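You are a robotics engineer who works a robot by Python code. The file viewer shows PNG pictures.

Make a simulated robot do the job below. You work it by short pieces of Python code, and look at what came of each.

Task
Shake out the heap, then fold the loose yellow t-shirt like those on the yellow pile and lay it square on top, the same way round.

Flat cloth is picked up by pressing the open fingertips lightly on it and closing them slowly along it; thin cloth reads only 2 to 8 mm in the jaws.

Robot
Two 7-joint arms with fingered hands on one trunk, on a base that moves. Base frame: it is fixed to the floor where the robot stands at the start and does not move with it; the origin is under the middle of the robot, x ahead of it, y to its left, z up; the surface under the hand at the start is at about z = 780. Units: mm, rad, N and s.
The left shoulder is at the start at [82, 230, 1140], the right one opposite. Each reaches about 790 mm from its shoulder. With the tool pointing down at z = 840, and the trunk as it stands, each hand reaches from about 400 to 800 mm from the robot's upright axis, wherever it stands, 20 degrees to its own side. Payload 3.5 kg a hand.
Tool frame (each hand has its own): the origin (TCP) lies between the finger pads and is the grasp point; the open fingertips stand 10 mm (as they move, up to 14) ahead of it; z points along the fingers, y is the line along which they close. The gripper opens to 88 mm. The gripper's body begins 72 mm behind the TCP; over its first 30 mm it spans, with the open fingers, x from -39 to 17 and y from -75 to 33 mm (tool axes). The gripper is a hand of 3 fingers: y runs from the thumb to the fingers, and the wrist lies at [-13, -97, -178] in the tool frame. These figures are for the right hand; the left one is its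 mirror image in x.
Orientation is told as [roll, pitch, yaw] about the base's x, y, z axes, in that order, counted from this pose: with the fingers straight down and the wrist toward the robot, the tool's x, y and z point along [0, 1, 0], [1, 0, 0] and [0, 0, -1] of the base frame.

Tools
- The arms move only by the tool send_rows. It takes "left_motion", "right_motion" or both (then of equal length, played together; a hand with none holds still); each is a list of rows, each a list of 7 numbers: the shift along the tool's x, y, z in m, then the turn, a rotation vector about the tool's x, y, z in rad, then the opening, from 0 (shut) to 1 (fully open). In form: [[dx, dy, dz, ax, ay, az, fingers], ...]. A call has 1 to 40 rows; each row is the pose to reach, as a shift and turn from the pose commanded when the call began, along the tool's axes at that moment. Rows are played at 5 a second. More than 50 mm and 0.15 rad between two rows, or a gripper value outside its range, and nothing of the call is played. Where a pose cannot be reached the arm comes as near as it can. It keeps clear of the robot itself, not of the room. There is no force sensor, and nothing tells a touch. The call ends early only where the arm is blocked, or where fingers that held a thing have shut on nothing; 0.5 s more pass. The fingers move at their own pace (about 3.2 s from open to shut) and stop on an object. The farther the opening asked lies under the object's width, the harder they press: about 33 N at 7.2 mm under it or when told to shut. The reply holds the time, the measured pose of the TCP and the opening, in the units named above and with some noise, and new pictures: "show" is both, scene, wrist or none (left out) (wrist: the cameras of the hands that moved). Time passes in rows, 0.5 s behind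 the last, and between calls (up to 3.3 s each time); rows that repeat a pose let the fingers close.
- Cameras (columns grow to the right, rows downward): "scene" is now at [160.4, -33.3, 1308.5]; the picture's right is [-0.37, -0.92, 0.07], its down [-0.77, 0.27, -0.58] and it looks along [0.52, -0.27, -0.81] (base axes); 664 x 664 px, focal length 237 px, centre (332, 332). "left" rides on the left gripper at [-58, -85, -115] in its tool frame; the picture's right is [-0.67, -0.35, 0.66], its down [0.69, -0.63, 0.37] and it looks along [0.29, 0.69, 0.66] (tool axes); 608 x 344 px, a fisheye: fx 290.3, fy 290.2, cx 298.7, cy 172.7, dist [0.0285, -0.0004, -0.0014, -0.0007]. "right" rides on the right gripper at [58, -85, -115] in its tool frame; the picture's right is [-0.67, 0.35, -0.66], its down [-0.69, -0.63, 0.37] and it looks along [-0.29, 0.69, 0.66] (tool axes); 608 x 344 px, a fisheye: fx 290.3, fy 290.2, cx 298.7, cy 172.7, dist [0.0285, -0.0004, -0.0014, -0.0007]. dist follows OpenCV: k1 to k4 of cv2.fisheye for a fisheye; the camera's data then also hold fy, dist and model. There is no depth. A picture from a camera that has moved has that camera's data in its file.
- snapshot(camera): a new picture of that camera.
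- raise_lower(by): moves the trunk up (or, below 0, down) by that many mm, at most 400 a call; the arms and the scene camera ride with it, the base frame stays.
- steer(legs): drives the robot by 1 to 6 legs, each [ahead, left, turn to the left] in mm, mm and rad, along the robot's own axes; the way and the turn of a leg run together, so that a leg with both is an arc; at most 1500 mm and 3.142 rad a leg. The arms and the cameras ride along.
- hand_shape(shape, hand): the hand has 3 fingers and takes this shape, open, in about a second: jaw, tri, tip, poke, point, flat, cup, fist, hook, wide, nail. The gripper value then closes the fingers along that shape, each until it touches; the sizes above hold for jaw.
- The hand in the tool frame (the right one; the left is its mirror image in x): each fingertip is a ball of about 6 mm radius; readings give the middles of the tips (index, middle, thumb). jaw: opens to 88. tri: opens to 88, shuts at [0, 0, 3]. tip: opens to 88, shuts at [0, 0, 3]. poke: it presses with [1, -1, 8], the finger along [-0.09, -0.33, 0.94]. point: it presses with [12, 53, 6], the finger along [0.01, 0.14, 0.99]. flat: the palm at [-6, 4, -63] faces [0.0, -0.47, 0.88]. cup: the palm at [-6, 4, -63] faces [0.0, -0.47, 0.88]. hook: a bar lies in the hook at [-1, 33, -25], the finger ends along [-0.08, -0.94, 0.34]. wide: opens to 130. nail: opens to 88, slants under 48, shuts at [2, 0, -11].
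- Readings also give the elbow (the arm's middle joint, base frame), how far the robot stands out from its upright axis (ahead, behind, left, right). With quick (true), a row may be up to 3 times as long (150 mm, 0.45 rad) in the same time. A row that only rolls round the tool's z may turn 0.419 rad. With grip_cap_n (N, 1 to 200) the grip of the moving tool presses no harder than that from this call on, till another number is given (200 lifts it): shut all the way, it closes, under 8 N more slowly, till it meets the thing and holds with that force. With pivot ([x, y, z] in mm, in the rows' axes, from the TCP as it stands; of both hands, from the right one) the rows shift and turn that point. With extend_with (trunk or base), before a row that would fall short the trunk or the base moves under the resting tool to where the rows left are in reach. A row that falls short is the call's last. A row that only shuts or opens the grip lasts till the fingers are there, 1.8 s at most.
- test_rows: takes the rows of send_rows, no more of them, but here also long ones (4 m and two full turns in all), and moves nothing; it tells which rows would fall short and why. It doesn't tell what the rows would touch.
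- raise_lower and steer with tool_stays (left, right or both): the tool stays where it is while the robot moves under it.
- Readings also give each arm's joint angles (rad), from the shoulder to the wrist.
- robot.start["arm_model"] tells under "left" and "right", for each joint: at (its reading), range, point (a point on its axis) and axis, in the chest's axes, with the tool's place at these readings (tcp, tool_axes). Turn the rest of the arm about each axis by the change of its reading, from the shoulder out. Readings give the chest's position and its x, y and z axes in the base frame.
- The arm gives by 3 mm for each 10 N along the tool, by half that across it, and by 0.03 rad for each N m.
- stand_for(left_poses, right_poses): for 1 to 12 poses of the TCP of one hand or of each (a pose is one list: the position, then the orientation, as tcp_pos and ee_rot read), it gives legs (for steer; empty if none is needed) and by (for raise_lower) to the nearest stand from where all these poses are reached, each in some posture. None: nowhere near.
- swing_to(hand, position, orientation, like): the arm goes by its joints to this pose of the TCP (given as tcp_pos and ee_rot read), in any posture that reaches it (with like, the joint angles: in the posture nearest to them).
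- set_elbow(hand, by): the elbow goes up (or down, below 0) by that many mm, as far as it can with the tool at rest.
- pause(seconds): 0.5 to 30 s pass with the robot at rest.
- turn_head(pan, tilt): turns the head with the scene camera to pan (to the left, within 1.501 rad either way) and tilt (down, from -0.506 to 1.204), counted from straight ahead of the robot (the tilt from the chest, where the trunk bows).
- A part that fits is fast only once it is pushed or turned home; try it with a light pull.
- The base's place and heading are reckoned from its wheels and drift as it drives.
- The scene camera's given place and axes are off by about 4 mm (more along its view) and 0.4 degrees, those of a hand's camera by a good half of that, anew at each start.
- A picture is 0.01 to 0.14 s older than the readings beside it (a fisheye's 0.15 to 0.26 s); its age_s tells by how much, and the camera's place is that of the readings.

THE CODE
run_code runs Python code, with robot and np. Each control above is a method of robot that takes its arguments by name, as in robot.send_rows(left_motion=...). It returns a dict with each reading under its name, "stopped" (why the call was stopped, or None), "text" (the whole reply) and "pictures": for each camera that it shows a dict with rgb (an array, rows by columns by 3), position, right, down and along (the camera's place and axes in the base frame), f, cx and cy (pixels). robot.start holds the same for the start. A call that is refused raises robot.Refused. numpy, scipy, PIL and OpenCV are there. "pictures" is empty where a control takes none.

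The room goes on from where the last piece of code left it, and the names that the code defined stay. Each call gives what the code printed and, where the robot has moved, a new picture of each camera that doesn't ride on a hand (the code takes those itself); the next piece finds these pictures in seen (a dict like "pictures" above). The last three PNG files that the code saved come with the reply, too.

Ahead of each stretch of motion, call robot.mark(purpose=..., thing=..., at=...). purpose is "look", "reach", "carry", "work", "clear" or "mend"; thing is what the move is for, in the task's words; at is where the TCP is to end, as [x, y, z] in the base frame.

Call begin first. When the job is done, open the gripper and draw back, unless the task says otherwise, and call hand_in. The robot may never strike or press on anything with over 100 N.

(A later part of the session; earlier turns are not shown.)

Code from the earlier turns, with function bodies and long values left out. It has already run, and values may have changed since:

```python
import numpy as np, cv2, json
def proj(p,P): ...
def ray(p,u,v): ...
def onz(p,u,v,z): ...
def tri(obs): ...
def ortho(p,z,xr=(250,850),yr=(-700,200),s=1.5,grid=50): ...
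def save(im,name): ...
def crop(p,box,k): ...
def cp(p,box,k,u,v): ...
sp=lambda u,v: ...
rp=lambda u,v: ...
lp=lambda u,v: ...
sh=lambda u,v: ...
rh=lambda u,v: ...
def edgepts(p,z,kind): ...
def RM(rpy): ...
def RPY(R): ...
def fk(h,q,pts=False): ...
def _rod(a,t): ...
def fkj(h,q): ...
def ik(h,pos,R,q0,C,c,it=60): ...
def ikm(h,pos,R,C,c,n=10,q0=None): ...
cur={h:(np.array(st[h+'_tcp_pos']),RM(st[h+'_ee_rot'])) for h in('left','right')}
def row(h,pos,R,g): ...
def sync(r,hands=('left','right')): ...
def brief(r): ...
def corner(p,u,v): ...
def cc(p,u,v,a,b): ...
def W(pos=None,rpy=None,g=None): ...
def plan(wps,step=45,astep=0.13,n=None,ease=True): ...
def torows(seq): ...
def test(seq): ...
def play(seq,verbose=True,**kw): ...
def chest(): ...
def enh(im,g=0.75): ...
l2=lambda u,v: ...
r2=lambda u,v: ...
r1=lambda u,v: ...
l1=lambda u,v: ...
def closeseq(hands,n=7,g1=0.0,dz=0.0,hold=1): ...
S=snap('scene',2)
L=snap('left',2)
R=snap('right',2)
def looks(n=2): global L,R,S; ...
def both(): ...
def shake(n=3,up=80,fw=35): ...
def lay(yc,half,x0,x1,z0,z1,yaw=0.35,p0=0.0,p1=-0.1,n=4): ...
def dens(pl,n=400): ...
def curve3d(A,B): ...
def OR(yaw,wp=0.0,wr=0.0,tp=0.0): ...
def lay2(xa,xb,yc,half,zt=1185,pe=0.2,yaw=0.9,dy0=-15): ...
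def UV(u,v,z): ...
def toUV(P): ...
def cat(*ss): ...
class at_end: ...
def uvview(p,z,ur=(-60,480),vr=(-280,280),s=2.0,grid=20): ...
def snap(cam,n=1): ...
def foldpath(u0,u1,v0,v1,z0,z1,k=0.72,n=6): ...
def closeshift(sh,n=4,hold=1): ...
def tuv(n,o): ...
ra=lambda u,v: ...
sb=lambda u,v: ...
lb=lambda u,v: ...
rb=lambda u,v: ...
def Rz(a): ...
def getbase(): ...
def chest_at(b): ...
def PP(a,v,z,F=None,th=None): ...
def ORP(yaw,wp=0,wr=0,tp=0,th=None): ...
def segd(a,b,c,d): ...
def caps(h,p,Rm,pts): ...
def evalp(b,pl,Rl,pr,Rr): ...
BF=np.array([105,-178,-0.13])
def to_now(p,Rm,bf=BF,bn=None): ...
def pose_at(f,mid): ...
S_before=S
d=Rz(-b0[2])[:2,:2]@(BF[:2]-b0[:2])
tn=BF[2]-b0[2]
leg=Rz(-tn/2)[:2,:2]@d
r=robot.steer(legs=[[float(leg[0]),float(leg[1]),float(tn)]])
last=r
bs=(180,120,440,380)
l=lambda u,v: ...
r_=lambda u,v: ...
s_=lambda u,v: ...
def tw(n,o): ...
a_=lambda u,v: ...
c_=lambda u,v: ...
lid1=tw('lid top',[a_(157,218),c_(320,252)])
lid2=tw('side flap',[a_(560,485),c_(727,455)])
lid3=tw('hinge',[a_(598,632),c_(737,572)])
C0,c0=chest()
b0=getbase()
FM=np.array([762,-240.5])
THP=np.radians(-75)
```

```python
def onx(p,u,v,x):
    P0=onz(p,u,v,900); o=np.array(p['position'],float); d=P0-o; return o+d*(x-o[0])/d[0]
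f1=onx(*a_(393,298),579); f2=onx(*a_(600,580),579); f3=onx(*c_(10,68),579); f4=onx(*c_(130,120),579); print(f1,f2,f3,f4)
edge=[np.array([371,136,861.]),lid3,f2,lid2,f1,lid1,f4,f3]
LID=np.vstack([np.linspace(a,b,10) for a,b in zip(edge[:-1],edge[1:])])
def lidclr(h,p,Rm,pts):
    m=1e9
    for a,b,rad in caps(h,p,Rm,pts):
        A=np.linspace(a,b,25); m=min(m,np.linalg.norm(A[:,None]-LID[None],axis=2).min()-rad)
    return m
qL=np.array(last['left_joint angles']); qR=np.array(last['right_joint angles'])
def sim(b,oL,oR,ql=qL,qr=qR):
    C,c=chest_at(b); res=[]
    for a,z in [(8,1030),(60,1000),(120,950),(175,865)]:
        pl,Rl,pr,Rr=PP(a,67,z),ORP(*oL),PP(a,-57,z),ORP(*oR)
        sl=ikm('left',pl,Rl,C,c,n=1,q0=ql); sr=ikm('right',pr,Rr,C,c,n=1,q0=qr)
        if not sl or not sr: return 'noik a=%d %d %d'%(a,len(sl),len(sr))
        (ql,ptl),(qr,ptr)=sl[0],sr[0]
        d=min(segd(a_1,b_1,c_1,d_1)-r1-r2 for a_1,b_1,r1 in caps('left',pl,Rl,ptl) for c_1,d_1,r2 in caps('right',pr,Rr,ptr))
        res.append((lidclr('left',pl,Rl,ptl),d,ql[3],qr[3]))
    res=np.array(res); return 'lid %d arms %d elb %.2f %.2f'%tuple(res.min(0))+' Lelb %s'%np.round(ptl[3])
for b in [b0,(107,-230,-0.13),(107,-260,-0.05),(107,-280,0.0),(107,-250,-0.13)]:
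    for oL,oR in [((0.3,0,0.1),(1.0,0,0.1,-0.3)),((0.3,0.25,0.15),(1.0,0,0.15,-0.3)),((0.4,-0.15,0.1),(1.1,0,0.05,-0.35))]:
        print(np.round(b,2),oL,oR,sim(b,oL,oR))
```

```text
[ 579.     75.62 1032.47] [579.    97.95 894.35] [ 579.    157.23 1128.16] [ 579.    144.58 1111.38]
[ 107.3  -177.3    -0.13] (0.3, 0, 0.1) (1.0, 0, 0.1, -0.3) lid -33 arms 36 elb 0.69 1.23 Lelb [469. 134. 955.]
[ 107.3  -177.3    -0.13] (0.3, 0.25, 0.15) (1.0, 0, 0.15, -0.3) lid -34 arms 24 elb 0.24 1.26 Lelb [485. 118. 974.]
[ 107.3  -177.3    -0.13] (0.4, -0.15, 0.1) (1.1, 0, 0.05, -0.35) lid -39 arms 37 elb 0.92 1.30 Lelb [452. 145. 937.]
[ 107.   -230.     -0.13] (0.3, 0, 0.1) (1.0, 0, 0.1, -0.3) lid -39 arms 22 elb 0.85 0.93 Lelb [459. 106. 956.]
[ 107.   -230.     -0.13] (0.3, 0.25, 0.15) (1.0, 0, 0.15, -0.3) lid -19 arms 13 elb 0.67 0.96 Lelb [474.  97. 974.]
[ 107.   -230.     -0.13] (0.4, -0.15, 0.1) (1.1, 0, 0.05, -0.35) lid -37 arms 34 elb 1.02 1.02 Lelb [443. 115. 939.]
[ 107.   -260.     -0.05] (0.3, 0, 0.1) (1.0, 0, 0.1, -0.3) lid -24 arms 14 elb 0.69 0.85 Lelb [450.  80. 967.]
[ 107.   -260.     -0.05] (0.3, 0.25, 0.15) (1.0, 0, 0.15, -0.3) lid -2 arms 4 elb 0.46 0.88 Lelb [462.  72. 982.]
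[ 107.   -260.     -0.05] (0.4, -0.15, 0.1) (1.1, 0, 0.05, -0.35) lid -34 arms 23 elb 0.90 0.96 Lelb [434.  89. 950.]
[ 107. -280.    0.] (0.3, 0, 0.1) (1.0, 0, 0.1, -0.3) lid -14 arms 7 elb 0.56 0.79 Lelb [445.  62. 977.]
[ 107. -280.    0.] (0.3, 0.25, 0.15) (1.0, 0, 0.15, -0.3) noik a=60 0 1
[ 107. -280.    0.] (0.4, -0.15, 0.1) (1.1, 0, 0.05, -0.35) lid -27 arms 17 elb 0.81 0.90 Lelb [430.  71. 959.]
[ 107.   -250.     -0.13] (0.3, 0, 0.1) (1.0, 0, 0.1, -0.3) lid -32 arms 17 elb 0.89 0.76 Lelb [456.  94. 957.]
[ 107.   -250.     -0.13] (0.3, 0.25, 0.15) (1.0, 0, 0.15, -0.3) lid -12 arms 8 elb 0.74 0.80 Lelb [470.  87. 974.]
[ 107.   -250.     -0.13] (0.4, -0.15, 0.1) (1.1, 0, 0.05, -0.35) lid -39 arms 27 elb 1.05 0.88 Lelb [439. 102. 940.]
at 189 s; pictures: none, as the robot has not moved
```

```python
def caps(h,p,Rm,pts):
    sx=1 if h=='right' else -1
    cam=p+Rm@np.array([58*sx,-85,-115]); body=p+Rm@np.array([-11*sx,-21,-87])
    return [(pts[2],pts[3],52),(pts[3],pts[5],39),(pts[5],body,43),(body,p+Rm@np.array([0,0,-30]),33),(cam,body,18)]
pl0,Rl0=cur['left']; pr0,Rr0=cur['right']
fam=[]; 
for sgn in (1,-1):
    q=qL.copy()
    for i in range(26):
        q2=q.copy(); q2[2]+=sgn*0.22
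        s_1=ikm('left',pl0,Rl0,C0,c0,n=1,q0=q2)
        if not s_1: break
        q=s_1[0][0]; fam.append((q.copy(),s_1[0][1]))
fam.sort(key=lambda t:t[0][2])
for q,pts in fam[::3]: print(np.round(q,2),np.round(pts[3]),'lid now %d'%lidclr('left',pl0,Rl0,pts))
print(ikm('left',pl0,Rl0,C0,c0,n=1,q0=qL)[0][1].round())
```

```text
[ 1.84  0.71 -1.44  0.77  2.83 -0.99 -0.76] [ 526.   70. 1178.] lid now 60
[ 1.84  0.71 -1.44  0.77  2.83 -0.99 -0.76] [ 526.   70. 1178.] lid now 60
[ 1.84  0.71 -1.44  0.77  2.83 -0.99 -0.76] [ 526.   70. 1178.] lid now 60
[ 1.84  0.71 -1.44  0.77  2.83 -0.99 -0.76] [ 526.   70. 1178.] lid now 60
[ 1.84  0.71 -1.44  0.77  2.83 -0.99 -0.76] [ 526.   70. 1178.] lid now 60
[ 1.78  0.7  -1.27  0.77  2.66 -1.04 -0.68] [ 528.   71. 1164.] lid now 51
[ 1.69  0.65 -0.97  0.77  2.38 -1.15 -0.56] [ 530.   67. 1140.] lid now 43
[ 1.61  0.57 -0.65  0.76  2.12 -1.29 -0.47] [ 531.   56. 1116.] lid now 43
[ 1.55  0.46 -0.33  0.76  1.86 -1.45 -0.41] [ 530.   36. 1096.] lid now 37
[ 1.53  0.29  0.12  0.76  1.52 -1.67 -0.38] [ 525.    1. 1081.] lid now 51
[ 1.57  0.16  0.47  0.76  1.26 -1.81 -0.41] [ 520.  -28. 1081.] lid now 76
[ 1.64  0.06  0.81  0.76  0.98 -1.91 -0.48] [ 513.  -55. 1092.] lid now 105
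[ 1.74 -0.01  1.15  0.77  0.69 -1.95 -0.59] [ 507.  -76. 1110.] lid now 132
[ 1.85 -0.04  1.47  0.77  0.4  -1.93 -0.72] [ 501.  -88. 1132.] lid now 154
[ 1.95 -0.03  1.76  0.77  0.12 -1.88 -0.85] [ 497.  -93. 1155.] lid now 170
[ 2.05 -0.    2.03  0.77 -0.15 -1.8  -0.97] [ 494.  -92. 1177.] lid now 180
[ 2.12  0.05  2.29  0.77 -0.42 -1.7  -1.08] [ 493.  -86. 1198.] lid now 187
[ 2.18  0.12  2.54  0.76 -0.69 -1.59 -1.18] [ 493.  -75. 1216.] lid now 191
[[ 198.  -13. 1106.]
 [ 229.   45. 1120.]
 [ 317.   41. 1102.]
 [ 528.   20. 1086.]
 [ 620.   -1. 1107.]
 [ 779.  -63. 1199.]
 [ 795. -108. 1171.]]
at 189 s; pictures: none, as the robot has not moved
```

```python
def lerp(a,b,f): return tuple(np.array(a)*(1-f)+np.array(b)*f)
oL0=(0.05,-0.4,0.08,0); oR0=(0.7,0,0.25,-0.3)
PATH=[(10,1030,0.25),(55,1010,0.5),(110,965,0.8),(150,915,1),(175,865,1)]
def sim(b,oL,oR,ql,qr=qR,dz=0,det=False,zend=865):
    C,c=chest_at(b); c=c+[0,0,dz]; res=[]
    for a,z,f in PATH:
        z=max(z,zend)
        pl,Rl,pr,Rr=PP(a,67,z),ORP(*lerp(oL0,oL,f)),PP(a,-57,z),ORP(*lerp(oR0,oR,f))
        sl=ikm('left',pl,Rl,C,c,n=1,q0=ql); sr=ikm('right',pr,Rr,C,c,n=1,q0=qr)
        if not sl or not sr: return None
        (ql,ptl),(qr,ptr)=sl[0],sr[0]
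        d=min(segd(a_1,b_1,c_1,d_1)-r1-r2 for a_1,b_1,r1 in caps('left',pl,Rl,ptl) for c_1,d_1,r2 in caps('right',pr,Rr,ptr))
        res.append((lidclr('left',pl,Rl,ptl),d,ql[3],qr[3]))
        if det: print(a,z,np.round(res[-1],2),np.round(ql,2),np.round(ptl[3]),np.round(ptl[5]),np.round(qr,2),np.round(ptr[5]))
    return np.array(res).min(0),np.round(ptl[3])
import itertools,time as T_
starts={k:min(fam,key=lambda t:abs(t[0][2]-k))[0] for k in (-1.4,0.3,0.6,0.9)}
out=[]; t0=T_.time()
for b,dz in [(tuple(b0),0),((107,-230,-0.1),0),(tuple(b0),80)]:
  for k,q in starts.items():
    for oL in [(0.1,0,0,0),(0.1,0.2,0,0),(0.35,0,0,0),(0.1,-0.2,0,0)]:
      for oR in [(1.0,0,0.1,-0.3),(0.8,0.2,0.35,-0.1),(1.2,0.15,0.1,-0.3)]:
        r=sim(b,oL,oR,q,dz=dz)
        if r is not None: out.append((min(r[0][:2]),b,dz,k,oL,oR,r))
    if T_.time()-t0>100: break
out.sort(key=lambda t:-t[0])
for o in out[:25]: print(round(o[0]),np.round(o[1],2),o[2:6],np.round(o[6][0],2),o[6][1])
print(T_.time()-t0)
```

```text
29 [ 107.  -230.    -0.1] (0, -1.4, (0.1, 0.2, 0, 0), (1.0, 0, 0.1, -0.3)) [28.57 68.3   0.7   0.98] [ 506.   98. 1130.]
29 [ 107.  -230.    -0.1] (0, -1.4, (0.1, 0.2, 0, 0), (0.8, 0.2, 0.35, -0.1)) [28.57 69.01  0.7   1.16] [ 506.   98. 1130.]
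29 [ 107.  -230.    -0.1] (0, -1.4, (0.1, 0.2, 0, 0), (1.2, 0.15, 0.1, -0.3)) [28.57 68.75  0.7   1.26] [ 506.   98. 1130.]
28 [ 107.3  -177.3    -0.13] (80, -1.4, (0.1, 0.2, 0, 0), (1.0, 0, 0.1, -0.3)) [27.71 68.3   0.7   1.04] [ 523.  108. 1166.]
28 [ 107.3  -177.3    -0.13] (80, -1.4, (0.1, 0.2, 0, 0), (0.8, 0.2, 0.35, -0.1)) [27.71 69.01  0.7   1.2 ] [ 523.  108. 1166.]
28 [ 107.3  -177.3    -0.13] (80, -1.4, (0.1, 0.2, 0, 0), (1.2, 0.15, 0.1, -0.3)) [27.71 68.75  0.7   1.28] [ 523.  108. 1166.]
21 [ 107.3  -177.3    -0.13] (80, 0.6, (0.1, 0.2, 0, 0), (1.2, 0.15, 0.1, -0.3)) [24.42 21.08  0.69  1.28] [ 482.   17. 1036.]
11 [ 107.3  -177.3    -0.13] (80, 0.6, (0.35, 0, 0, 0), (1.2, 0.15, 0.1, -0.3)) [13.77 10.91  0.79  1.28] [453.  16. 996.]
10 [ 107.3  -177.3    -0.13] (80, 0.9, (0.1, 0.2, 0, 0), (1.2, 0.15, 0.1, -0.3)) [45.58 10.15  0.69  1.28] [ 482.  -13. 1044.]
10 [ 107.3  -177.3    -0.13] (0, 0.3, (0.1, 0.2, 0, 0), (1.2, 0.15, 0.1, -0.3)) [ 9.62 17.31  0.66  1.44] [495.  38. 976.]
10 [ 107.3  -177.3    -0.13] (80, 0.3, (0.1, 0.2, 0, 0), (1.0, 0, 0.1, -0.3)) [ 9.56 14.01  0.68  1.04] [ 484.   40. 1036.]
10 [ 107.3  -177.3    -0.13] (80, 0.3, (0.1, 0.2, 0, 0), (0.8, 0.2, 0.35, -0.1)) [ 9.56 19.76  0.68  1.2 ] [ 484.   40. 1036.]
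10 [ 107.3  -177.3    -0.13] (80, 0.3, (0.1, 0.2, 0, 0), (1.2, 0.15, 0.1, -0.3)) [ 9.56 36.56  0.68  1.28] [ 484.   40. 1036.]
8 [ 107.  -230.    -0.1] (0, 0.3, (0.1, 0, 0, 0), (1.2, 0.15, 0.1, -0.3)) [8.9  8.45 0.72 1.26] [483.  23. 967.]
8 [ 107.3  -177.3    -0.13] (80, 0.6, (0.1, 0.2, 0, 0), (0.8, 0.2, 0.35, -0.1)) [24.42  7.8   0.69  1.2 ] [ 482.   17. 1036.]
7 [ 107.3  -177.3    -0.13] (80, 0.9, (0.1, -0.2, 0, 0), (1.2, 0.15, 0.1, -0.3)) [8.14 6.82 0.75 1.28] [ 473.   -1. 1025.]
6 [ 107.3  -177.3    -0.13] (80, 0.9, (0.1, 0, 0, 0), (1.2, 0.15, 0.1, -0.3)) [26.41  6.06  0.73  1.28] [ 476.   -9. 1033.]
6 [ 107.3  -177.3    -0.13] (80, 0.6, (0.1, 0, 0, 0), (0.8, 0.2, 0.35, -0.1)) [5.98 9.91 0.72 1.2 ] [ 473.   25. 1020.]
6 [ 107.3  -177.3    -0.13] (80, 0.6, (0.1, 0, 0, 0), (1.2, 0.15, 0.1, -0.3)) [ 5.98 23.42  0.72  1.28] [ 473.   25. 1020.]
5 [ 107.3  -177.3    -0.13] (0, -1.4, (0.1, 0.2, 0, 0), (1.0, 0, 0.1, -0.3)) [ 5.3  68.3   0.67  1.23] [ 520.  126. 1137.]
5 [ 107.3  -177.3    -0.13] (0, -1.4, (0.1, 0.2, 0, 0), (0.8, 0.2, 0.35, -0.1)) [ 5.3  69.01  0.67  1.37] [ 520.  126. 1137.]
5 [ 107.3  -177.3    -0.13] (0, -1.4, (0.1, 0.2, 0, 0), (1.2, 0.15, 0.1, -0.3)) [ 5.3  68.75  0.67  1.44] [ 520.  126. 1137.]
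3 [ 107.  -230.    -0.1] (0, 0.3, (0.35, 0, 0, 0), (1.2, 0.15, 0.1, -0.3)) [11.56  2.7   0.79  1.26] [467.  23. 942.]
0 [ 107.  -230.    -0.1] (0, 0.3, (0.1, 0.2, 0, 0), (1.2, 0.15, 0.1, -0.3)) [27.05  0.47  0.68  1.26] [492.  13. 983.]
0 [ 107.3  -177.3    -0.13] (0, 0.6, (0.1, 0, 0, 0), (1.2, 0.15, 0.1, -0.3)) [14.17  0.42  0.71  1.44] [485.  15. 960.]
1.8442490100860596
at 189 s; pictures: none, as the robot has not moved
```

```python
out=[]
for b in [tuple(b0),(107,-225,-0.13),(107,-255,-0.08),(107,-280,-0.05)]:
  for dz in [0,80,130,180,230]:
    for oL in [(0.1,0,0,0),(0.1,0.15,0,0),(0.3,0,0.05,0),(0.1,-0.15,0.05,0),(0.3,-0.2,0.1,0),(0.1,0,0.12,0)]:
      for oR in [(0.7,0,0.25,-0.2),(0.85,0,0.25,-0.2),(1.0,0,0.15,-0.25)]:
        r=sim(b,oL,oR,starts[-1.4],dz=dz)
        if r is not None: out.append((min(r[0][:2]),b,dz,oL,oR,r))
out.sort(key=lambda t:-t[0])
seen_=set()
for o in out:
    key=(o[1],o[2],o[3])
    if key in seen_ or o[0]<30: continue
    seen_.add(key); print(round(o[0]),np.round(o[1],2),o[2:5],np.round(o[5][0],2),o[5][1])
```

```text
69 [ 107.3  -177.3    -0.13] (180, (0.1, 0.15, 0, 0), (1.0, 0, 0.15, -0.25)) [71.02 68.51  0.22  0.55] [ 504.   34. 1174.]
50 [ 107.3  -177.3    -0.13] (180, (0.1, 0, 0, 0), (1.0, 0, 0.15, -0.25)) [50.13 68.54  0.34  0.55] [ 502.   65. 1169.]
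38 [ 107.3  -177.3    -0.13] (130, (0.1, 0.15, 0, 0), (0.7, 0, 0.25, -0.2)) [37.88 67.69  0.65  0.56] [ 518.   96. 1175.]
34 [ 107.   -225.     -0.13] (80, (0.1, 0.15, 0, 0), (1.0, 0, 0.15, -0.25)) [33.8  68.51  0.8   0.74] [ 512.   96. 1162.]
at 189 s; pictures: none, as the robot has not moved
```

```python
robot.mark(purpose='carry',thing='yellow t-shirt',at=cur['left'][0].tolist())
r=robot.raise_lower(by=160,tool_stays='both')
sync(r); last=r; print(r['stopped']); print(r['text'])
C0,c0=chest(); b0=getbase()
qL=np.array(last['left_joint angles']); qR=np.array(last['right_joint angles'])
pl0,Rl0=cur['left']; pr0,Rr0=cur['right']
```

```text
None
time_s: 190.9
left_tcp_pos: [822.6, -217.4, 1071.5]
left_ee_rot: [0.068, -0.403, -1.306]
left_finger_gap: 0.0
left_shape: jaw
left_fingertips: [[-5.3, 14.3, 4.8], [7.2, -6.3, -2.8], [-7.0, 3.3, 0.2]]
left_joint angles: [1.491, 0.29, -0.077, 0.403, 1.667, -1.395, -0.75]
left_elbow: [498.0, 1.0, 1172.0]
left hand out of reach, approached as far as the arm can: row 1
right_tcp_pos: [701.3, -247.5, 1070.4]
right_ee_rot: [0.208, -0.456, -0.698]
right_finger_gap: 4.2
right_shape: jaw
right_fingertips: [[5.4, 6.0, 2.3], [-8.2, 12.4, 3.1], [-3.5, -0.2, -1.1]]
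right_joint angles: [1.634, 0.391, -1.311, 1.513, 1.257, -2.231, 2.728]
right_elbow: [439.0, -449.0, 1197.0]
trunk travel left (down, up): [-263.0, 191.0]
robot x, y, heading: [107.2, -177.4, -0.13]
stands out: [730.0, 260.0, 300.0, 310.0]
chest position: [113.7, -177.9, 1186.3]
chest axes: [[0.986, -0.1307, -0.1036], [0.1313, 0.9913, -0.0005], [0.1027, -0.0131, 0.9946]]
head pan, tilt: [0.0, 0.848]
at 191 s; pictures: scene
```

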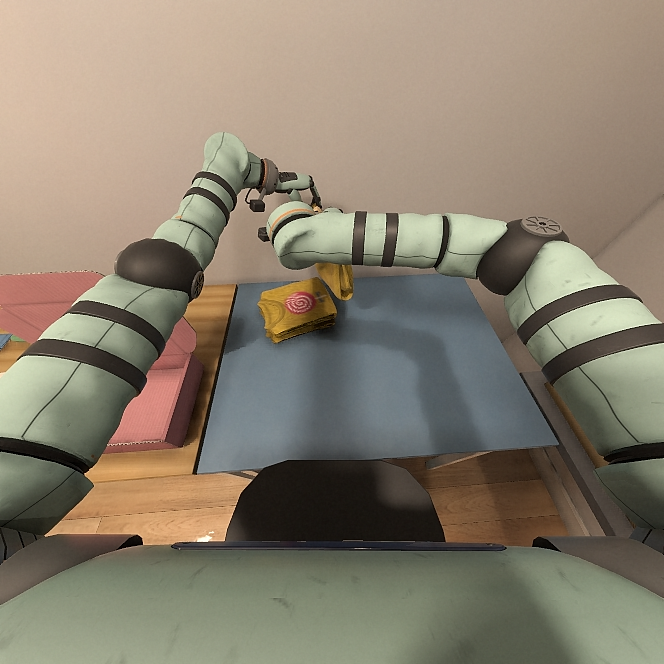

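```python
def family():
    fam=[]
    for sgn in (1,-1):
        q=qL.copy()
        for i in range(16):
            q2=q.copy(); q2[2]+=sgn*0.22
            s_1=ikm('left',*cur['left'],C0,c0,n=1,q0=q2)
            if not s_1: break
            q=s_1[0][0]; fam.append((q.copy(),s_1[0][1]))
    fam.sort(key=lambda t:t[0][2]); return fam
fam=family()
for q,pts in fam[::3]: print(np.round(q,2),np.round(pts[3]))
starts={k:min(fam,key=lambda t:abs(t[0][2]-k))[0] for k in (-1.4,0.3,0.6)}; starts['now']=qL
PATH=[(12,1030,0.1),(55,1010,0.3),(110,965,0.65),(150,915,0.9),(175,865,1)]
out=[]
for b in [tuple(b0),(112,-220,-0.13),(112,-250,-0.1)]:
  for k,q in starts.items():
    for oL in [(0.1,0,0,0),(0.1,0.15,0,0),(0.1,0.3,0,0),(0.1,0,-0.1,0),(0.0,-0.1,-0.1,0),(0.3,0.1,0,0),(0.3,0.1,-0.1,0)]:
      for oR in [(0.7,0,0.3,-0.15),(0.85,0.1,0.3,-0.2),(1.0,0.1,0.2,-0.25)]:
        r=sim(b,oL,oR,q,qR)
        if r is not None: out.append((min(r[0][0],r[0][1]+20),b,k,oL,oR,r))
out.sort(key=lambda t:-t[0])
seen_=set()
for o in out:
    key=(o[1],o[2],o[3])
    if key in seen_ or o[0]<22: continue
    seen_.add(key); print(round(o[0]),np.round(o[1],2),o[2:5],np.round(o[5][0],2),o[5][1])
```

```text
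[ 1.64  0.42 -1.28  0.31  2.83 -1.16 -0.95] [ 503.    7. 1199.]
[ 1.64  0.42 -1.28  0.31  2.83 -1.16 -0.95] [ 503.    7. 1199.]
[ 1.62  0.41 -1.18  0.3   2.74 -1.18 -0.94] [ 502.    5. 1198.]
[ 1.59  0.38 -0.86  0.29  2.42 -1.23 -0.89] [ 502.    3. 1193.]
[ 1.56  0.34 -0.52  0.28  2.1  -1.29 -0.85] [ 501.   -0. 1190.]
[ 1.54  0.3  -0.18  0.3   1.78 -1.35 -0.82] [ 501.   -2. 1185.]
[ 1.56  0.24  0.29  0.26  1.35 -1.42 -0.85] [ 500.   -9. 1190.]
[ 1.58  0.2   0.64  0.25  1.03 -1.45 -0.87] [ 499.  -12. 1192.]
[ 1.61  0.17  0.99  0.26  0.71 -1.48 -0.9 ] [ 499.  -15. 1192.]
[ 1.65  0.14  1.34  0.27  0.38 -1.5  -0.95] [ 498.  -19. 1194.]
[ 1.69  0.14  1.68  0.28  0.06 -1.49 -1.  ] [ 497.  -21. 1197.]
72 [ 112.  -250.    -0.1] (-1.4, (0.1, 0.3, 0, 0), (1.0, 0.1, 0.2, -0.25)) [72.09 68.64  0.37  0.61] [ 496.    6. 1138.]
65 [ 112.   -220.     -0.13] (-1.4, (0.1, 0.3, 0, 0), (0.85, 0.1, 0.3, -0.2)) [64.66 68.73  0.52  0.71] [ 504.   40. 1148.]
52 [ 112.  -250.    -0.1] ('now', (0.1, 0.3, 0, 0), (1.0, 0.1, 0.2, -0.25)) [63.4  32.26  0.36  0.61] [ 489.   -2. 1109.]
49 [ 112.  -250.    -0.1] (-1.4, (0.1, 0.15, 0, 0), (1.0, 0.1, 0.2, -0.25)) [49.41 68.66  0.48  0.61] [ 491.   38. 1136.]
46 [ 112.   -220.     -0.13] (-1.4, (0.1, 0.15, 0, 0), (0.85, 0.1, 0.3, -0.2)) [45.62 68.75  0.57  0.71] [ 499.   69. 1145.]
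45 [ 112.  -250.    -0.1] (-1.4, (0.3, 0.1, -0.1, 0), (1.0, 0.1, 0.2, -0.25)) [44.71 68.95  0.51  0.61] [ 490.   46. 1137.]
42 [ 112.  -250.    -0.1] (-1.4, (0.3, 0.1, 0, 0), (1.0, 0.1, 0.2, -0.25)) [42.44 60.23  0.53  0.61] [ 483.   77. 1153.]
42 [ 112.   -220.     -0.13] (-1.4, (0.3, 0.1, -0.1, 0), (0.85, 0.1, 0.3, -0.2)) [41.79 69.04  0.58  0.71] [ 497.   76. 1147.]
41 [ 112.   -220.     -0.13] (0.3, (0.1, 0.3, 0, 0), (1.0, 0.1, 0.2, -0.25)) [46.71 21.12  0.51  0.81] [ 488.   10. 1083.]
41 [ 112.   -220.     -0.13] ('now', (0.1, 0.3, 0, 0), (0.85, 0.1, 0.3, -0.2)) [40.85 37.31  0.51  0.71] [ 490.   26. 1091.]
41 [ 107.2  -177.4    -0.13] (-1.4, (0.1, 0.15, 0, 0), (0.7, 0, 0.3, -0.15)) [40.66 63.22  0.2   0.74] [ 498.   76. 1140.]
37 [ 112.  -250.    -0.1] (0.3, (0.1, 0.15, 0, 0), (1.0, 0.1, 0.2, -0.25)) [39.25 17.02  0.46  0.61] [ 480.    6. 1084.]
36 [ 107.2  -177.4    -0.13] (-1.4, (0.3, 0.1, -0.1, 0), (0.7, 0, 0.3, -0.15)) [36.37 66.27  0.24  0.74] [ 498.   86. 1141.]
34 [ 112.  -250.    -0.1] (0.3, (0.1, 0.3, 0, 0), (1.0, 0.1, 0.2, -0.25)) [65.94 14.44  0.36  0.61] [ 488.  -10. 1105.]
34 [ 112.  -250.    -0.1] ('now', (0.1, 0.15, 0, 0), (1.0, 0.1, 0.2, -0.25)) [34.21 39.94  0.47  0.61] [ 481.   20. 1090.]
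33 [ 112.   -220.     -0.13] (-1.4, (0.3, 0.1, 0, 0), (0.85, 0.1, 0.3, -0.2)) [33.49 61.78  0.6   0.71] [ 493.  100. 1162.]
33 [ 112.   -220.     -0.13] ('now', (0.1, 0, -0.1, 0), (0.85, 0.1, 0.3, -0.2)) [33.1  44.96  0.21  0.71] [ 497.   28. 1115.]
33 [ 112.   -220.     -0.13] (0.6, (0.1, 0, -0.1, 0), (1.0, 0.1, 0.2, -0.25)) [33.   13.76  0.22  0.81] [ 497.   26. 1113.]
33 [ 112.   -220.     -0.13] (0.3, (0.1, 0, -0.1, 0), (0.85, 0.1, 0.3, -0.2)) [32.9  28.2   0.21  0.71] [ 497.   27. 1114.]
33 [ 112.   -220.     -0.13] (-1.4, (0.1, 0, -0.1, 0), (0.85, 0.1, 0.3, -0.2)) [32.9  68.7   0.24  0.71] [ 498.   34. 1118.]
32 [ 112.  -250.    -0.1] (0.3, (0.3, 0.1, -0.1, 0), (1.0, 0.1, 0.2, -0.25)) [31.77 18.31  0.48  0.61] [ 477.   10. 1077.]
28 [ 112.  -250.    -0.1] (-1.4, (0.1, 0, 0, 0), (1.0, 0.1, 0.2, -0.25)) [28.43 68.68  0.5   0.61] [ 484.   57. 1127.]
26 [ 112.  -250.    -0.1] ('now', (0.3, 0.1, -0.1, 0), (1.0, 0.1, 0.2, -0.25)) [25.74 40.06  0.49  0.61] [ 477.   27. 1084.]
25 [ 107.2  -177.4    -0.13] (-1.4, (0.3, 0.1, 0, 0), (0.7, 0, 0.3, -0.15)) [24.64 53.22  0.3   0.74] [ 496.  111. 1159.]
24 [ 112.   -220.     -0.13] (-1.4, (0.1, 0, 0, 0), (0.85, 0.1, 0.3, -0.2)) [23.59 68.77  0.57  0.71] [ 491.   91. 1134.]
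23 [ 112.   -220.     -0.13] (0.3, (0.1, 0.15, 0, 0), (0.85, 0.1, 0.3, -0.2)) [22.83 17.4   0.55  0.71] [ 479.   24. 1064.]
at 191 s; pictures: none, as the robot has not moved
```

```python
BF=np.array([112,-238,-0.115])
d=Rz(-b0[2])[:2,:2]@(BF[:2]-b0[:2]); tn=BF[2]-b0[2]
leg=Rz(-tn/2)[:2,:2]@d; print(leg,tn)
robot.mark(purpose='carry',thing='yellow t-shirt',at=cur['left'][0].tolist())
r=robot.steer(legs=[[float(leg[0]),float(leg[1]),float(tn)]],tool_stays='both')
sync(r); last=r; print(r['stopped']); print(r['text'])
C0,c0=chest(); b0=getbase()
qL=np.array(last['left_joint angles']); qR=np.array(last['right_joint angles'])
looks(3)
save(enh(crop(L,(380,100,608,344),4.5),0.6),'a.png'); save(enh(crop(R,(0,110,330,344),3.4),0.6),'b.png')
bs=(215,235,365,365); save(enh(crop(S,bs,7.5),0.6),'c.png')
```

```text
[ 12.17 -59.56] 0.015
None
time_s: 192.9
left_tcp_pos: [821.2, -214.6, 1071.9]
left_ee_rot: [0.068, -0.405, -1.306]
left_finger_gap: 0.0
left_shape: jaw
left_fingertips: [[-5.3, 14.3, 4.8], [7.2, -6.3, -2.8], [-7.0, 3.3, 0.2]]
left_joint angles: [1.363, 0.375, -0.047, 0.623, 1.724, -1.538, -0.646]
left_elbow: [498.0, -15.0, 1141.0]
right_tcp_pos: [700.7, -244.7, 1071.4]
right_ee_rot: [0.206, -0.454, -0.691]
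right_finger_gap: 4.2
right_shape: jaw
right_fingertips: [[5.4, 6.0, 2.3], [-8.2, 12.4, 3.1], [-3.5, -0.2, -1.1]]
right_joint angles: [1.672, 0.223, -1.295, 1.363, 1.285, -2.288, 2.763]
right_elbow: [447.9, -452.0, 1194.0]
trunk travel left (down, up): [-262.0, 192.0]
robot x, y, heading: [114.2, -235.1, -0.122]
stands out: [720.0, 250.0, 330.0, 300.0]
chest position: [118.2, -236.3, 1186.3]
chest axes: [[0.9879, -0.1159, -0.1031], [0.1164, 0.9932, -0.0016], [0.1026, -0.0104, 0.9947]]
head pan, tilt: [0.0, 0.848]
at 193 s; pictures: scene, a.png, b.png, c.png
```

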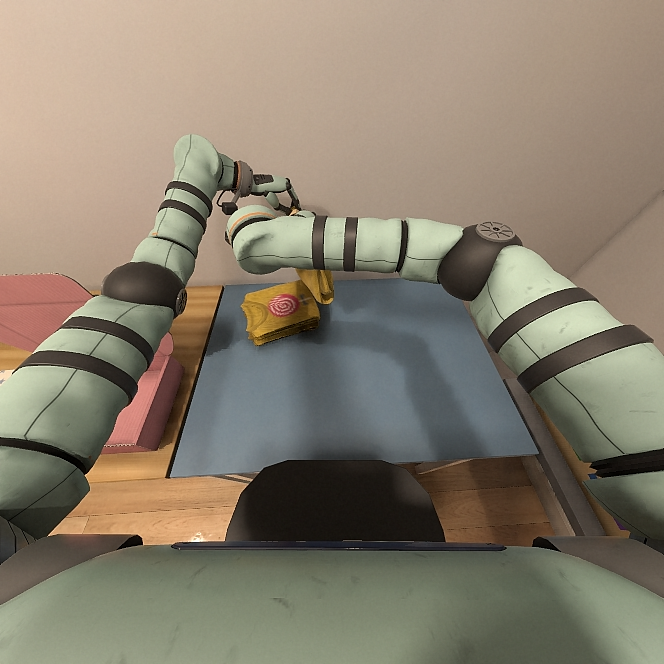

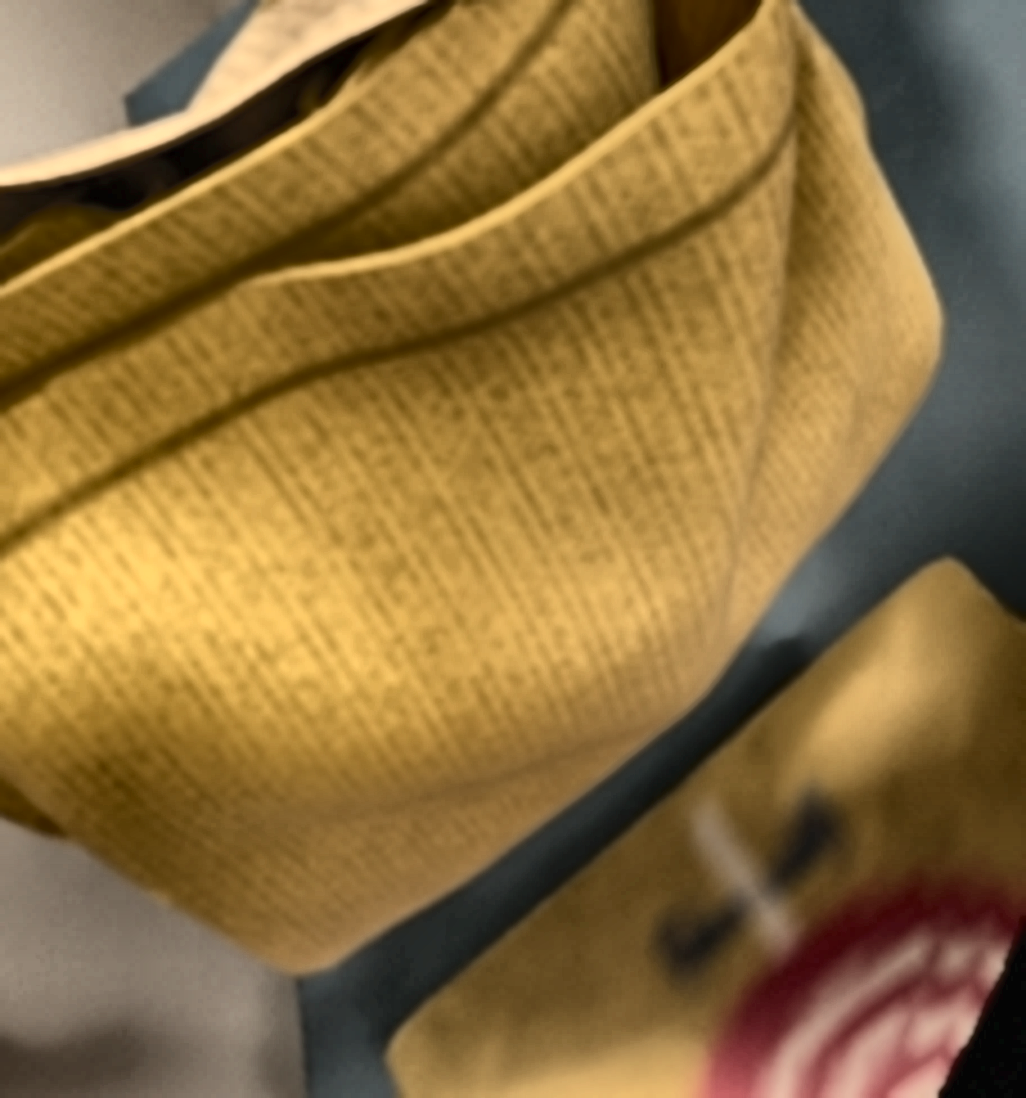

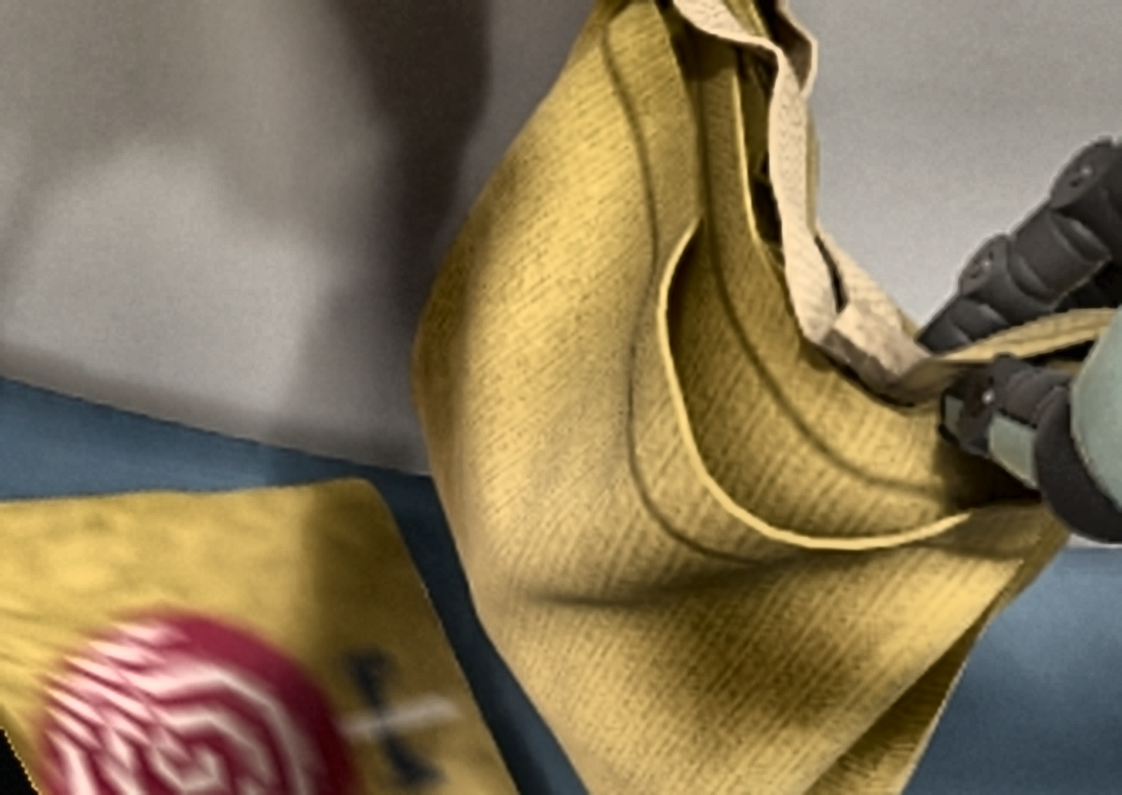

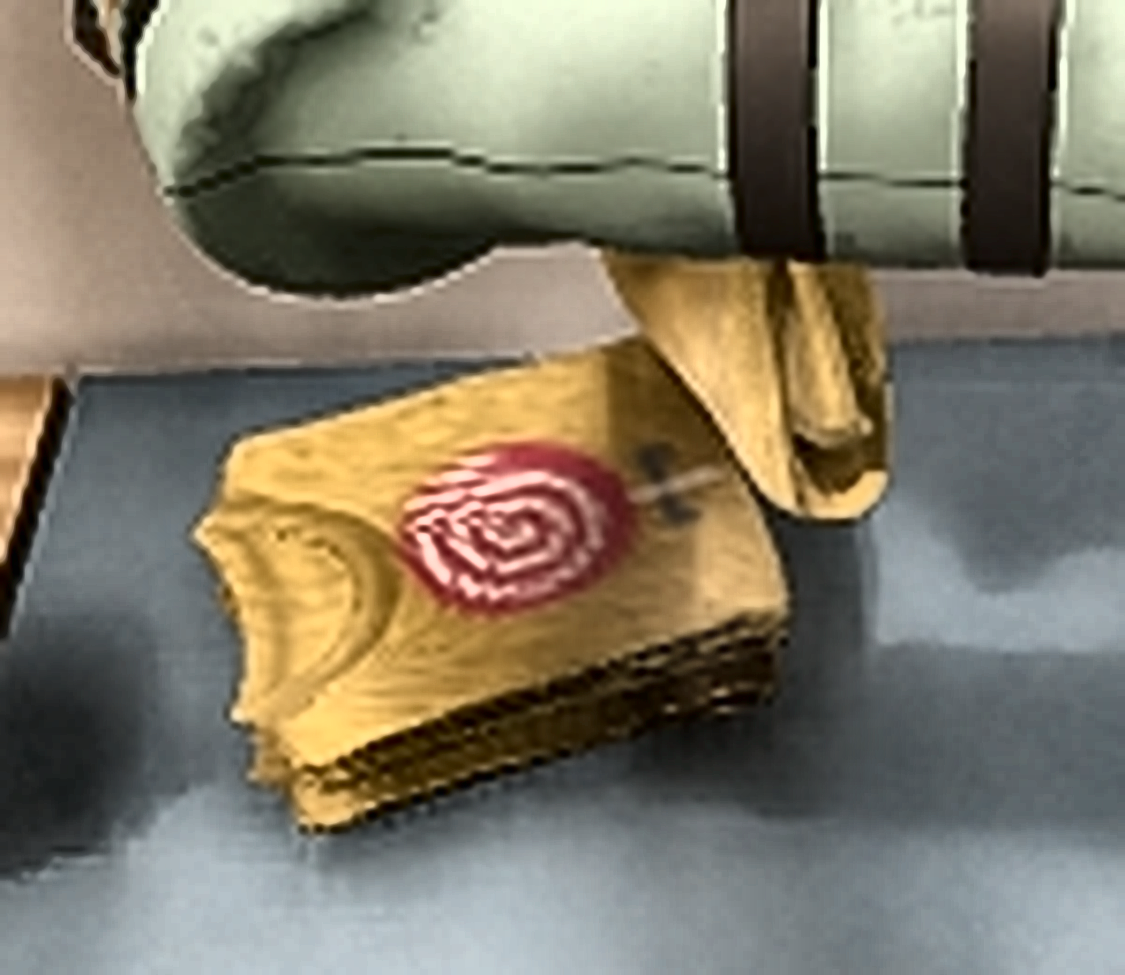

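```python
l=lambda u,v:cp(L,(380,100,608,344),4.5,u,v); r_=lambda u,v:cp(R,(0,110,330,344),3.4,u,v); s_=lambda u,v:cp(S,bs,7.5,u,v)
def toP(P):
    eu=np.array([np.cos(THP),np.sin(THP)]); ev=np.array([-eu[1],eu[0]]); d=P[:2]-FM; return np.round([-d@eu,d@ev,P[2]],1)
for n,o in [('pile far',[l(388,1058),r_(368,482)]),('pile near',[l(950,558),s_(785,610)]),('stick',[l(703,812),r_(452,708),s_(718,474)]),
            ('pkg near',[l(942,330),s_(815,517)]),('pkg far',[l(305,975),r_(412,372)])]:
    print('   ',toP(tw(n,o)))
for n,uv in [('neck far',(193,533)),('neck near',(236,714)),('sh far',(233,445)),('sh near',(312,767)),('fold n',(785,610))]:
    p,u,v=s_(*uv); print(n,toP(onz(p,u,v,841)))
for z in (885,895,905):
    print(z,'pkg far L',toP(onz(*l(305,975),z)),'R',toP(onz(*r_(412,372),z)),'near L',toP(onz(*l(942,330),z)),'S',toP(onz(*s_(815,517),z)))
print(toP(cur['left'][0]),toP(cur['right'][0]))
p,u,v=cp(S,(0,0,664,664),1,172,337); print('flap',onx(p,u,v,579), lid2)
```

```text
pile far [ 842.4 -213.7  844.6] [[0.8, 1.3], [1.2, -0.4]]
    [  5.1  84.6 844.6]
pile near [ 681.8 -260.1  838.8] [[0.5, 0.4], [0.2, -0.1]]
    [  1.8 -82.5 838.8]
stick [ 757.8 -237.4  839.7] [[0.6, 2.3], [2.4, 0.5], [-0.2, -0.2]]
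    [  4.1  -3.2 839.7]
pkg near [ 668.1 -270.6  904.2] [[-1.8, -1.2], [-0.6, 0.5]]
    [ -4.7 -98.5 904.2]
pkg far [ 821.7 -206.4  928.3] [[0.7, 1.0], [1.0, -0.3]]
    [ 17.5  66.5 928.3]
neck far [213.3  42.1 841. ]
neck near [212.8 -56.  841. ]
sh far [189.7  86.1 841. ]
sh near [190.9 -90.7 841. ]
fold n [  3.1 -84.5 841. ]
885 pkg far L [ -7.  81. 885.] R [ -4.9 100.9 885. ] near L [ -13.4 -106.3  885. ] S [-12.3 -80.8 885. ]
895 pkg far L [ -1.6  77.7 895. ] R [  0.5  92.9 895. ] near L [  -7.8 -102.3  895. ] S [ -9.4 -89.4 895. ]
905 pkg far L [  3.7  74.4 905. ] R [  6.   84.8 905. ] near L [ -2.1 -98.3 905. ] S [ -6.5 -98.1 905. ]
[   9.7   63.9 1071.9] [  11.8  -60.3 1071.4]
flap [579.    83.13 936.42] [580.06  78.53 946.08]
at 193 s; pictures: none, as the robot has not moved
```

```python
oLf=(0.1,0.12,-0.03,0); oRf=(0.9,0.1,0.25,-0.2)
LAY=[(8,1019,11,0.1),(62,1006,10,0.3),(122,968,7,0.6),(157,915,3,0.88),(167,873,1,1)]
def laywp(i):
    a,z,dv,f=LAY[i]
    return W(PP(a,62+dv,z),ORP(*lerp(oL0,oLf,f)),0), W(PP(a+2,-62+dv,z),ORP(*lerp(oR0,oRf,f)),0)
def check(wps,ql,qr):
    for (pl,Rl),(pr,Rr) in wps:
        sl=ikm('left',pl,Rl,C0,c0,n=1,q0=ql); sr=ikm('right',pr,Rr,C0,c0,n=1,q0=qr)
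        if not sl or not sr: print('noik',len(sl),len(sr)); continue
        (ql,ptl),(qr,ptr)=sl[0],sr[0]
        d=min(segd(a_1,b_1,c_1,d_1)-r1-r2 for a_1,b_1,r1 in caps('left',pl,Rl,ptl) for c_1,d_1,r2 in caps('right',pr,Rr,ptr))
        print(toP(pl),'lid %d arms %d'%(lidclr('left',pl,Rl,ptl),d),np.round(ql,2),np.round(ptl[3]),np.round(ptl[5]),'R elb %.2f'%qr[3])
def lp(i):
    a,z,dv,f=LAY[i]; return ((PP(a,62+dv,z),ORP(*lerp(oL0,oLf,f))),(PP(a+2,-62+dv,z),ORP(*lerp(oR0,oRf,f))))
check([lp(i) for i in range(5)],qL,qR)
s=plan({'left':[laywp(i)[0] for i in range(5)],'right':[laywp(i)[1] for i in range(5)]},step=26,astep=0.1)
test(s)
```

```text
[   8.   73. 1019.] lid 135 arms 52 [ 1.46  0.33 -0.05  0.28  1.67 -1.41 -0.89] [ 503.  -34. 1163.] [ 788.  -67. 1153.] R elb 1.31
[  62.   72. 1006.] lid 86 arms 39 [ 1.29  0.41 -0.08  0.59  1.66 -1.58 -0.65] [ 496.    5. 1121.] [ 779.  -29. 1155.] R elb 1.21
[122.  69. 968.] lid 53 arms 32 [ 1.19  0.48 -0.12  0.7   1.65 -1.71 -0.54] [ 487.   34. 1099.] [ 770.    5. 1137.] R elb 1.05
[157.  65. 915.] lid 34 arms 35 [ 1.15  0.49 -0.17  0.66  1.58 -1.71 -0.56] [ 482.   39. 1087.] [ 768.   14. 1098.] R elb 0.89
[167.  63. 873.] lid 29 arms 41 [ 1.15  0.46 -0.2   0.53  1.51 -1.62 -0.66] [ 482.   29. 1085.] [ 768.   12. 1061.] R elb 0.75
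TEST 12 rows: right hand would fall short: row 10, 11, 12 (row 10: the arm would meet the robot's body; short by 9.0 mm and 0.017 rad; no clear posture reaches the last pose from here; it does with the base 100.0 mm ahead and 0.0 to the left; it does with the tool turned by [0.227, 0.087, 0.105] rad about the base axes; with extend_with the robot looks for a place from which the rows are in reach)
left fingertips at the last pose, as now bent (base frame): [[778.0, -79.0, 867.0], [785.0, -56.0, 877.0], [774.0, -69.0, 873.0]]
right fingertips at the last pose, as now bent (base frame): [[667.0, -92.0, 874.0], [670.0, -106.0, 872.0], [658.0, -97.0, 873.0]]
at 194 s; pictures: scene
```

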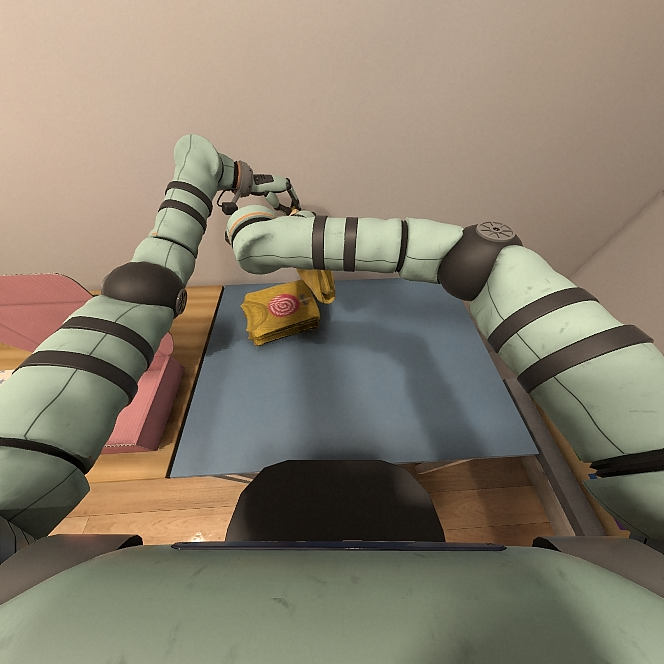

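```python
oLf=(0.1,0.2,-0.02,0)
for oRf in [(1.05,0.15,0.25,-0.2),(0.9,0.28,0.3,-0.2),(1.15,0.15,0.15,-0.25)]:
    print(oRf)
    s=plan({'left':[laywp(i)[0] for i in range(5)],'right':[laywp(i)[1] for i in range(5)]},step=26,astep=0.1)
    ok=test(s)
    check([lp(i) for i in range(5)],qL,qR)
    if ok: break
```

```text
(1.05, 0.15, 0.25, -0.2)
TEST 12 rows: every row is in reach
left fingertips at the last pose, as now bent (base frame): [[778.0, -78.0, 866.0], [785.0, -56.0, 878.0], [774.0, -69.0, 873.0]]
right fingertips at the last pose, as now bent (base frame): [[667.0, -91.0, 875.0], [672.0, -104.0, 872.0], [659.0, -97.0, 873.0]]
[   8.   73. 1019.] lid 136 arms 53 [ 1.46  0.33 -0.05  0.27  1.66 -1.41 -0.89] [ 503.  -35. 1165.] [ 788.  -68. 1154.] R elb 1.32
[  62.   72. 1006.] lid 89 arms 43 [ 1.3   0.41 -0.09  0.59  1.65 -1.59 -0.63] [ 497.    3. 1124.] [ 780.  -33. 1158.] R elb 1.25
[122.  69. 968.] lid 59 arms 38 [ 1.21  0.48 -0.14  0.7   1.62 -1.72 -0.52] [ 489.   30. 1103.] [ 771.   -3. 1142.] R elb 1.15
[157.  65. 915.] lid 43 arms 51 [ 1.17  0.48 -0.21  0.65  1.54 -1.72 -0.53] [ 484.   33. 1092.] [ 770.    1. 1104.] R elb 1.05
[167.  63. 873.] lid 40 arms 60 [ 1.18  0.45 -0.25  0.52  1.47 -1.63 -0.62] [ 485.   22. 1090.] [ 770.   -3. 1067.] R elb 0.95
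at 194 s; pictures: scene
```

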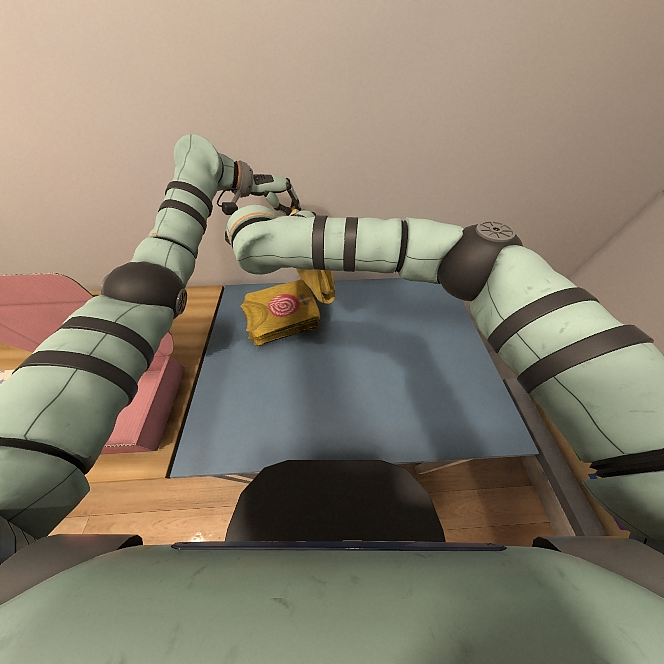

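```python
robot.mark(purpose='carry',thing='yellow t-shirt',at=lp(4)[0][0].tolist())
s=plan({'left':[laywp(i)[0] for i in range(3)],'right':[laywp(i)[1] for i in range(3)]},step=24,astep=0.1)
play(s)
print([x for x in last['text'].split('\n') if 'fingertips' in x or 'chest' in x])
C0,c0=chest(); qL=np.array(last['left_joint angles']); qR=np.array(last['right_joint angles'])
check([lp(i) for i in (2,3,4)],qL,qR)
looks(3)
save(np.vstack([enh(crop(L,(0,0,608,344),1.7),0.6),enh(crop(R,(0,0,608,344),1.7),0.6)]),'b.png')
bs=(215,235,365,365); save(enh(crop(S,bs,7.5),0.6),'c.png')
```

```text
t 196.7 stopped None
left [797.0, -105.9, 968.5] [0.016, -0.044, -1.229] gap 0.0 elbow [485.0, 30.0, 1102.0] q [ 1.19  0.48 -0.14  0.73  1.63 -1.73 -0.5 ]
right [676.8, -135.4, 968.0] [0.239, -0.377, -0.459] gap 4.4 elbow [431.0, -388.0, 1146.0] q [ 1.59 -0.03 -1.43  1.15  0.99 -1.85  2.59]
left err [-0.07 -1.1   0.5 ]
right err [ 0.02 -0.44  0.  ]
['left_fingertips: [[-5.3, 14.3, 4.8], [7.2, -6.3, -2.8], [-7.1, 1.9, -0.4]]', 'right_fingertips: [[5.4, 6.0, 2.3], [-4.0, 13.3, 3.8], [-3.5, -0.2, -1.1]]', 'chest position: [117.7, -236.2, 1186.6]', 'chest axes: [[0.988, -0.1159, -0.1025], [0.1164, 0.9932, -0.0015], [0.102, -0.0105, 0.9947]]']
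[122.  69. 968.] lid 60 arms 39 [ 1.21  0.48 -0.14  0.69  1.62 -1.71 -0.52] [ 488.   30. 1104.] [ 771.   -3. 1142.] R elb 1.14
[157.  65. 915.] lid 44 arms 51 [ 1.17  0.48 -0.21  0.64  1.54 -1.72 -0.53] [ 484.   33. 1093.] [ 770.    1. 1104.] R elb 1.04
[167.  63. 873.] lid 41 arms 61 [ 1.18  0.44 -0.25  0.51  1.46 -1.63 -0.63] [ 485.   21. 1091.] [ 770.   -3. 1067.] R elb 0.94
at 197 s; pictures: scene, b.png, c.png
```

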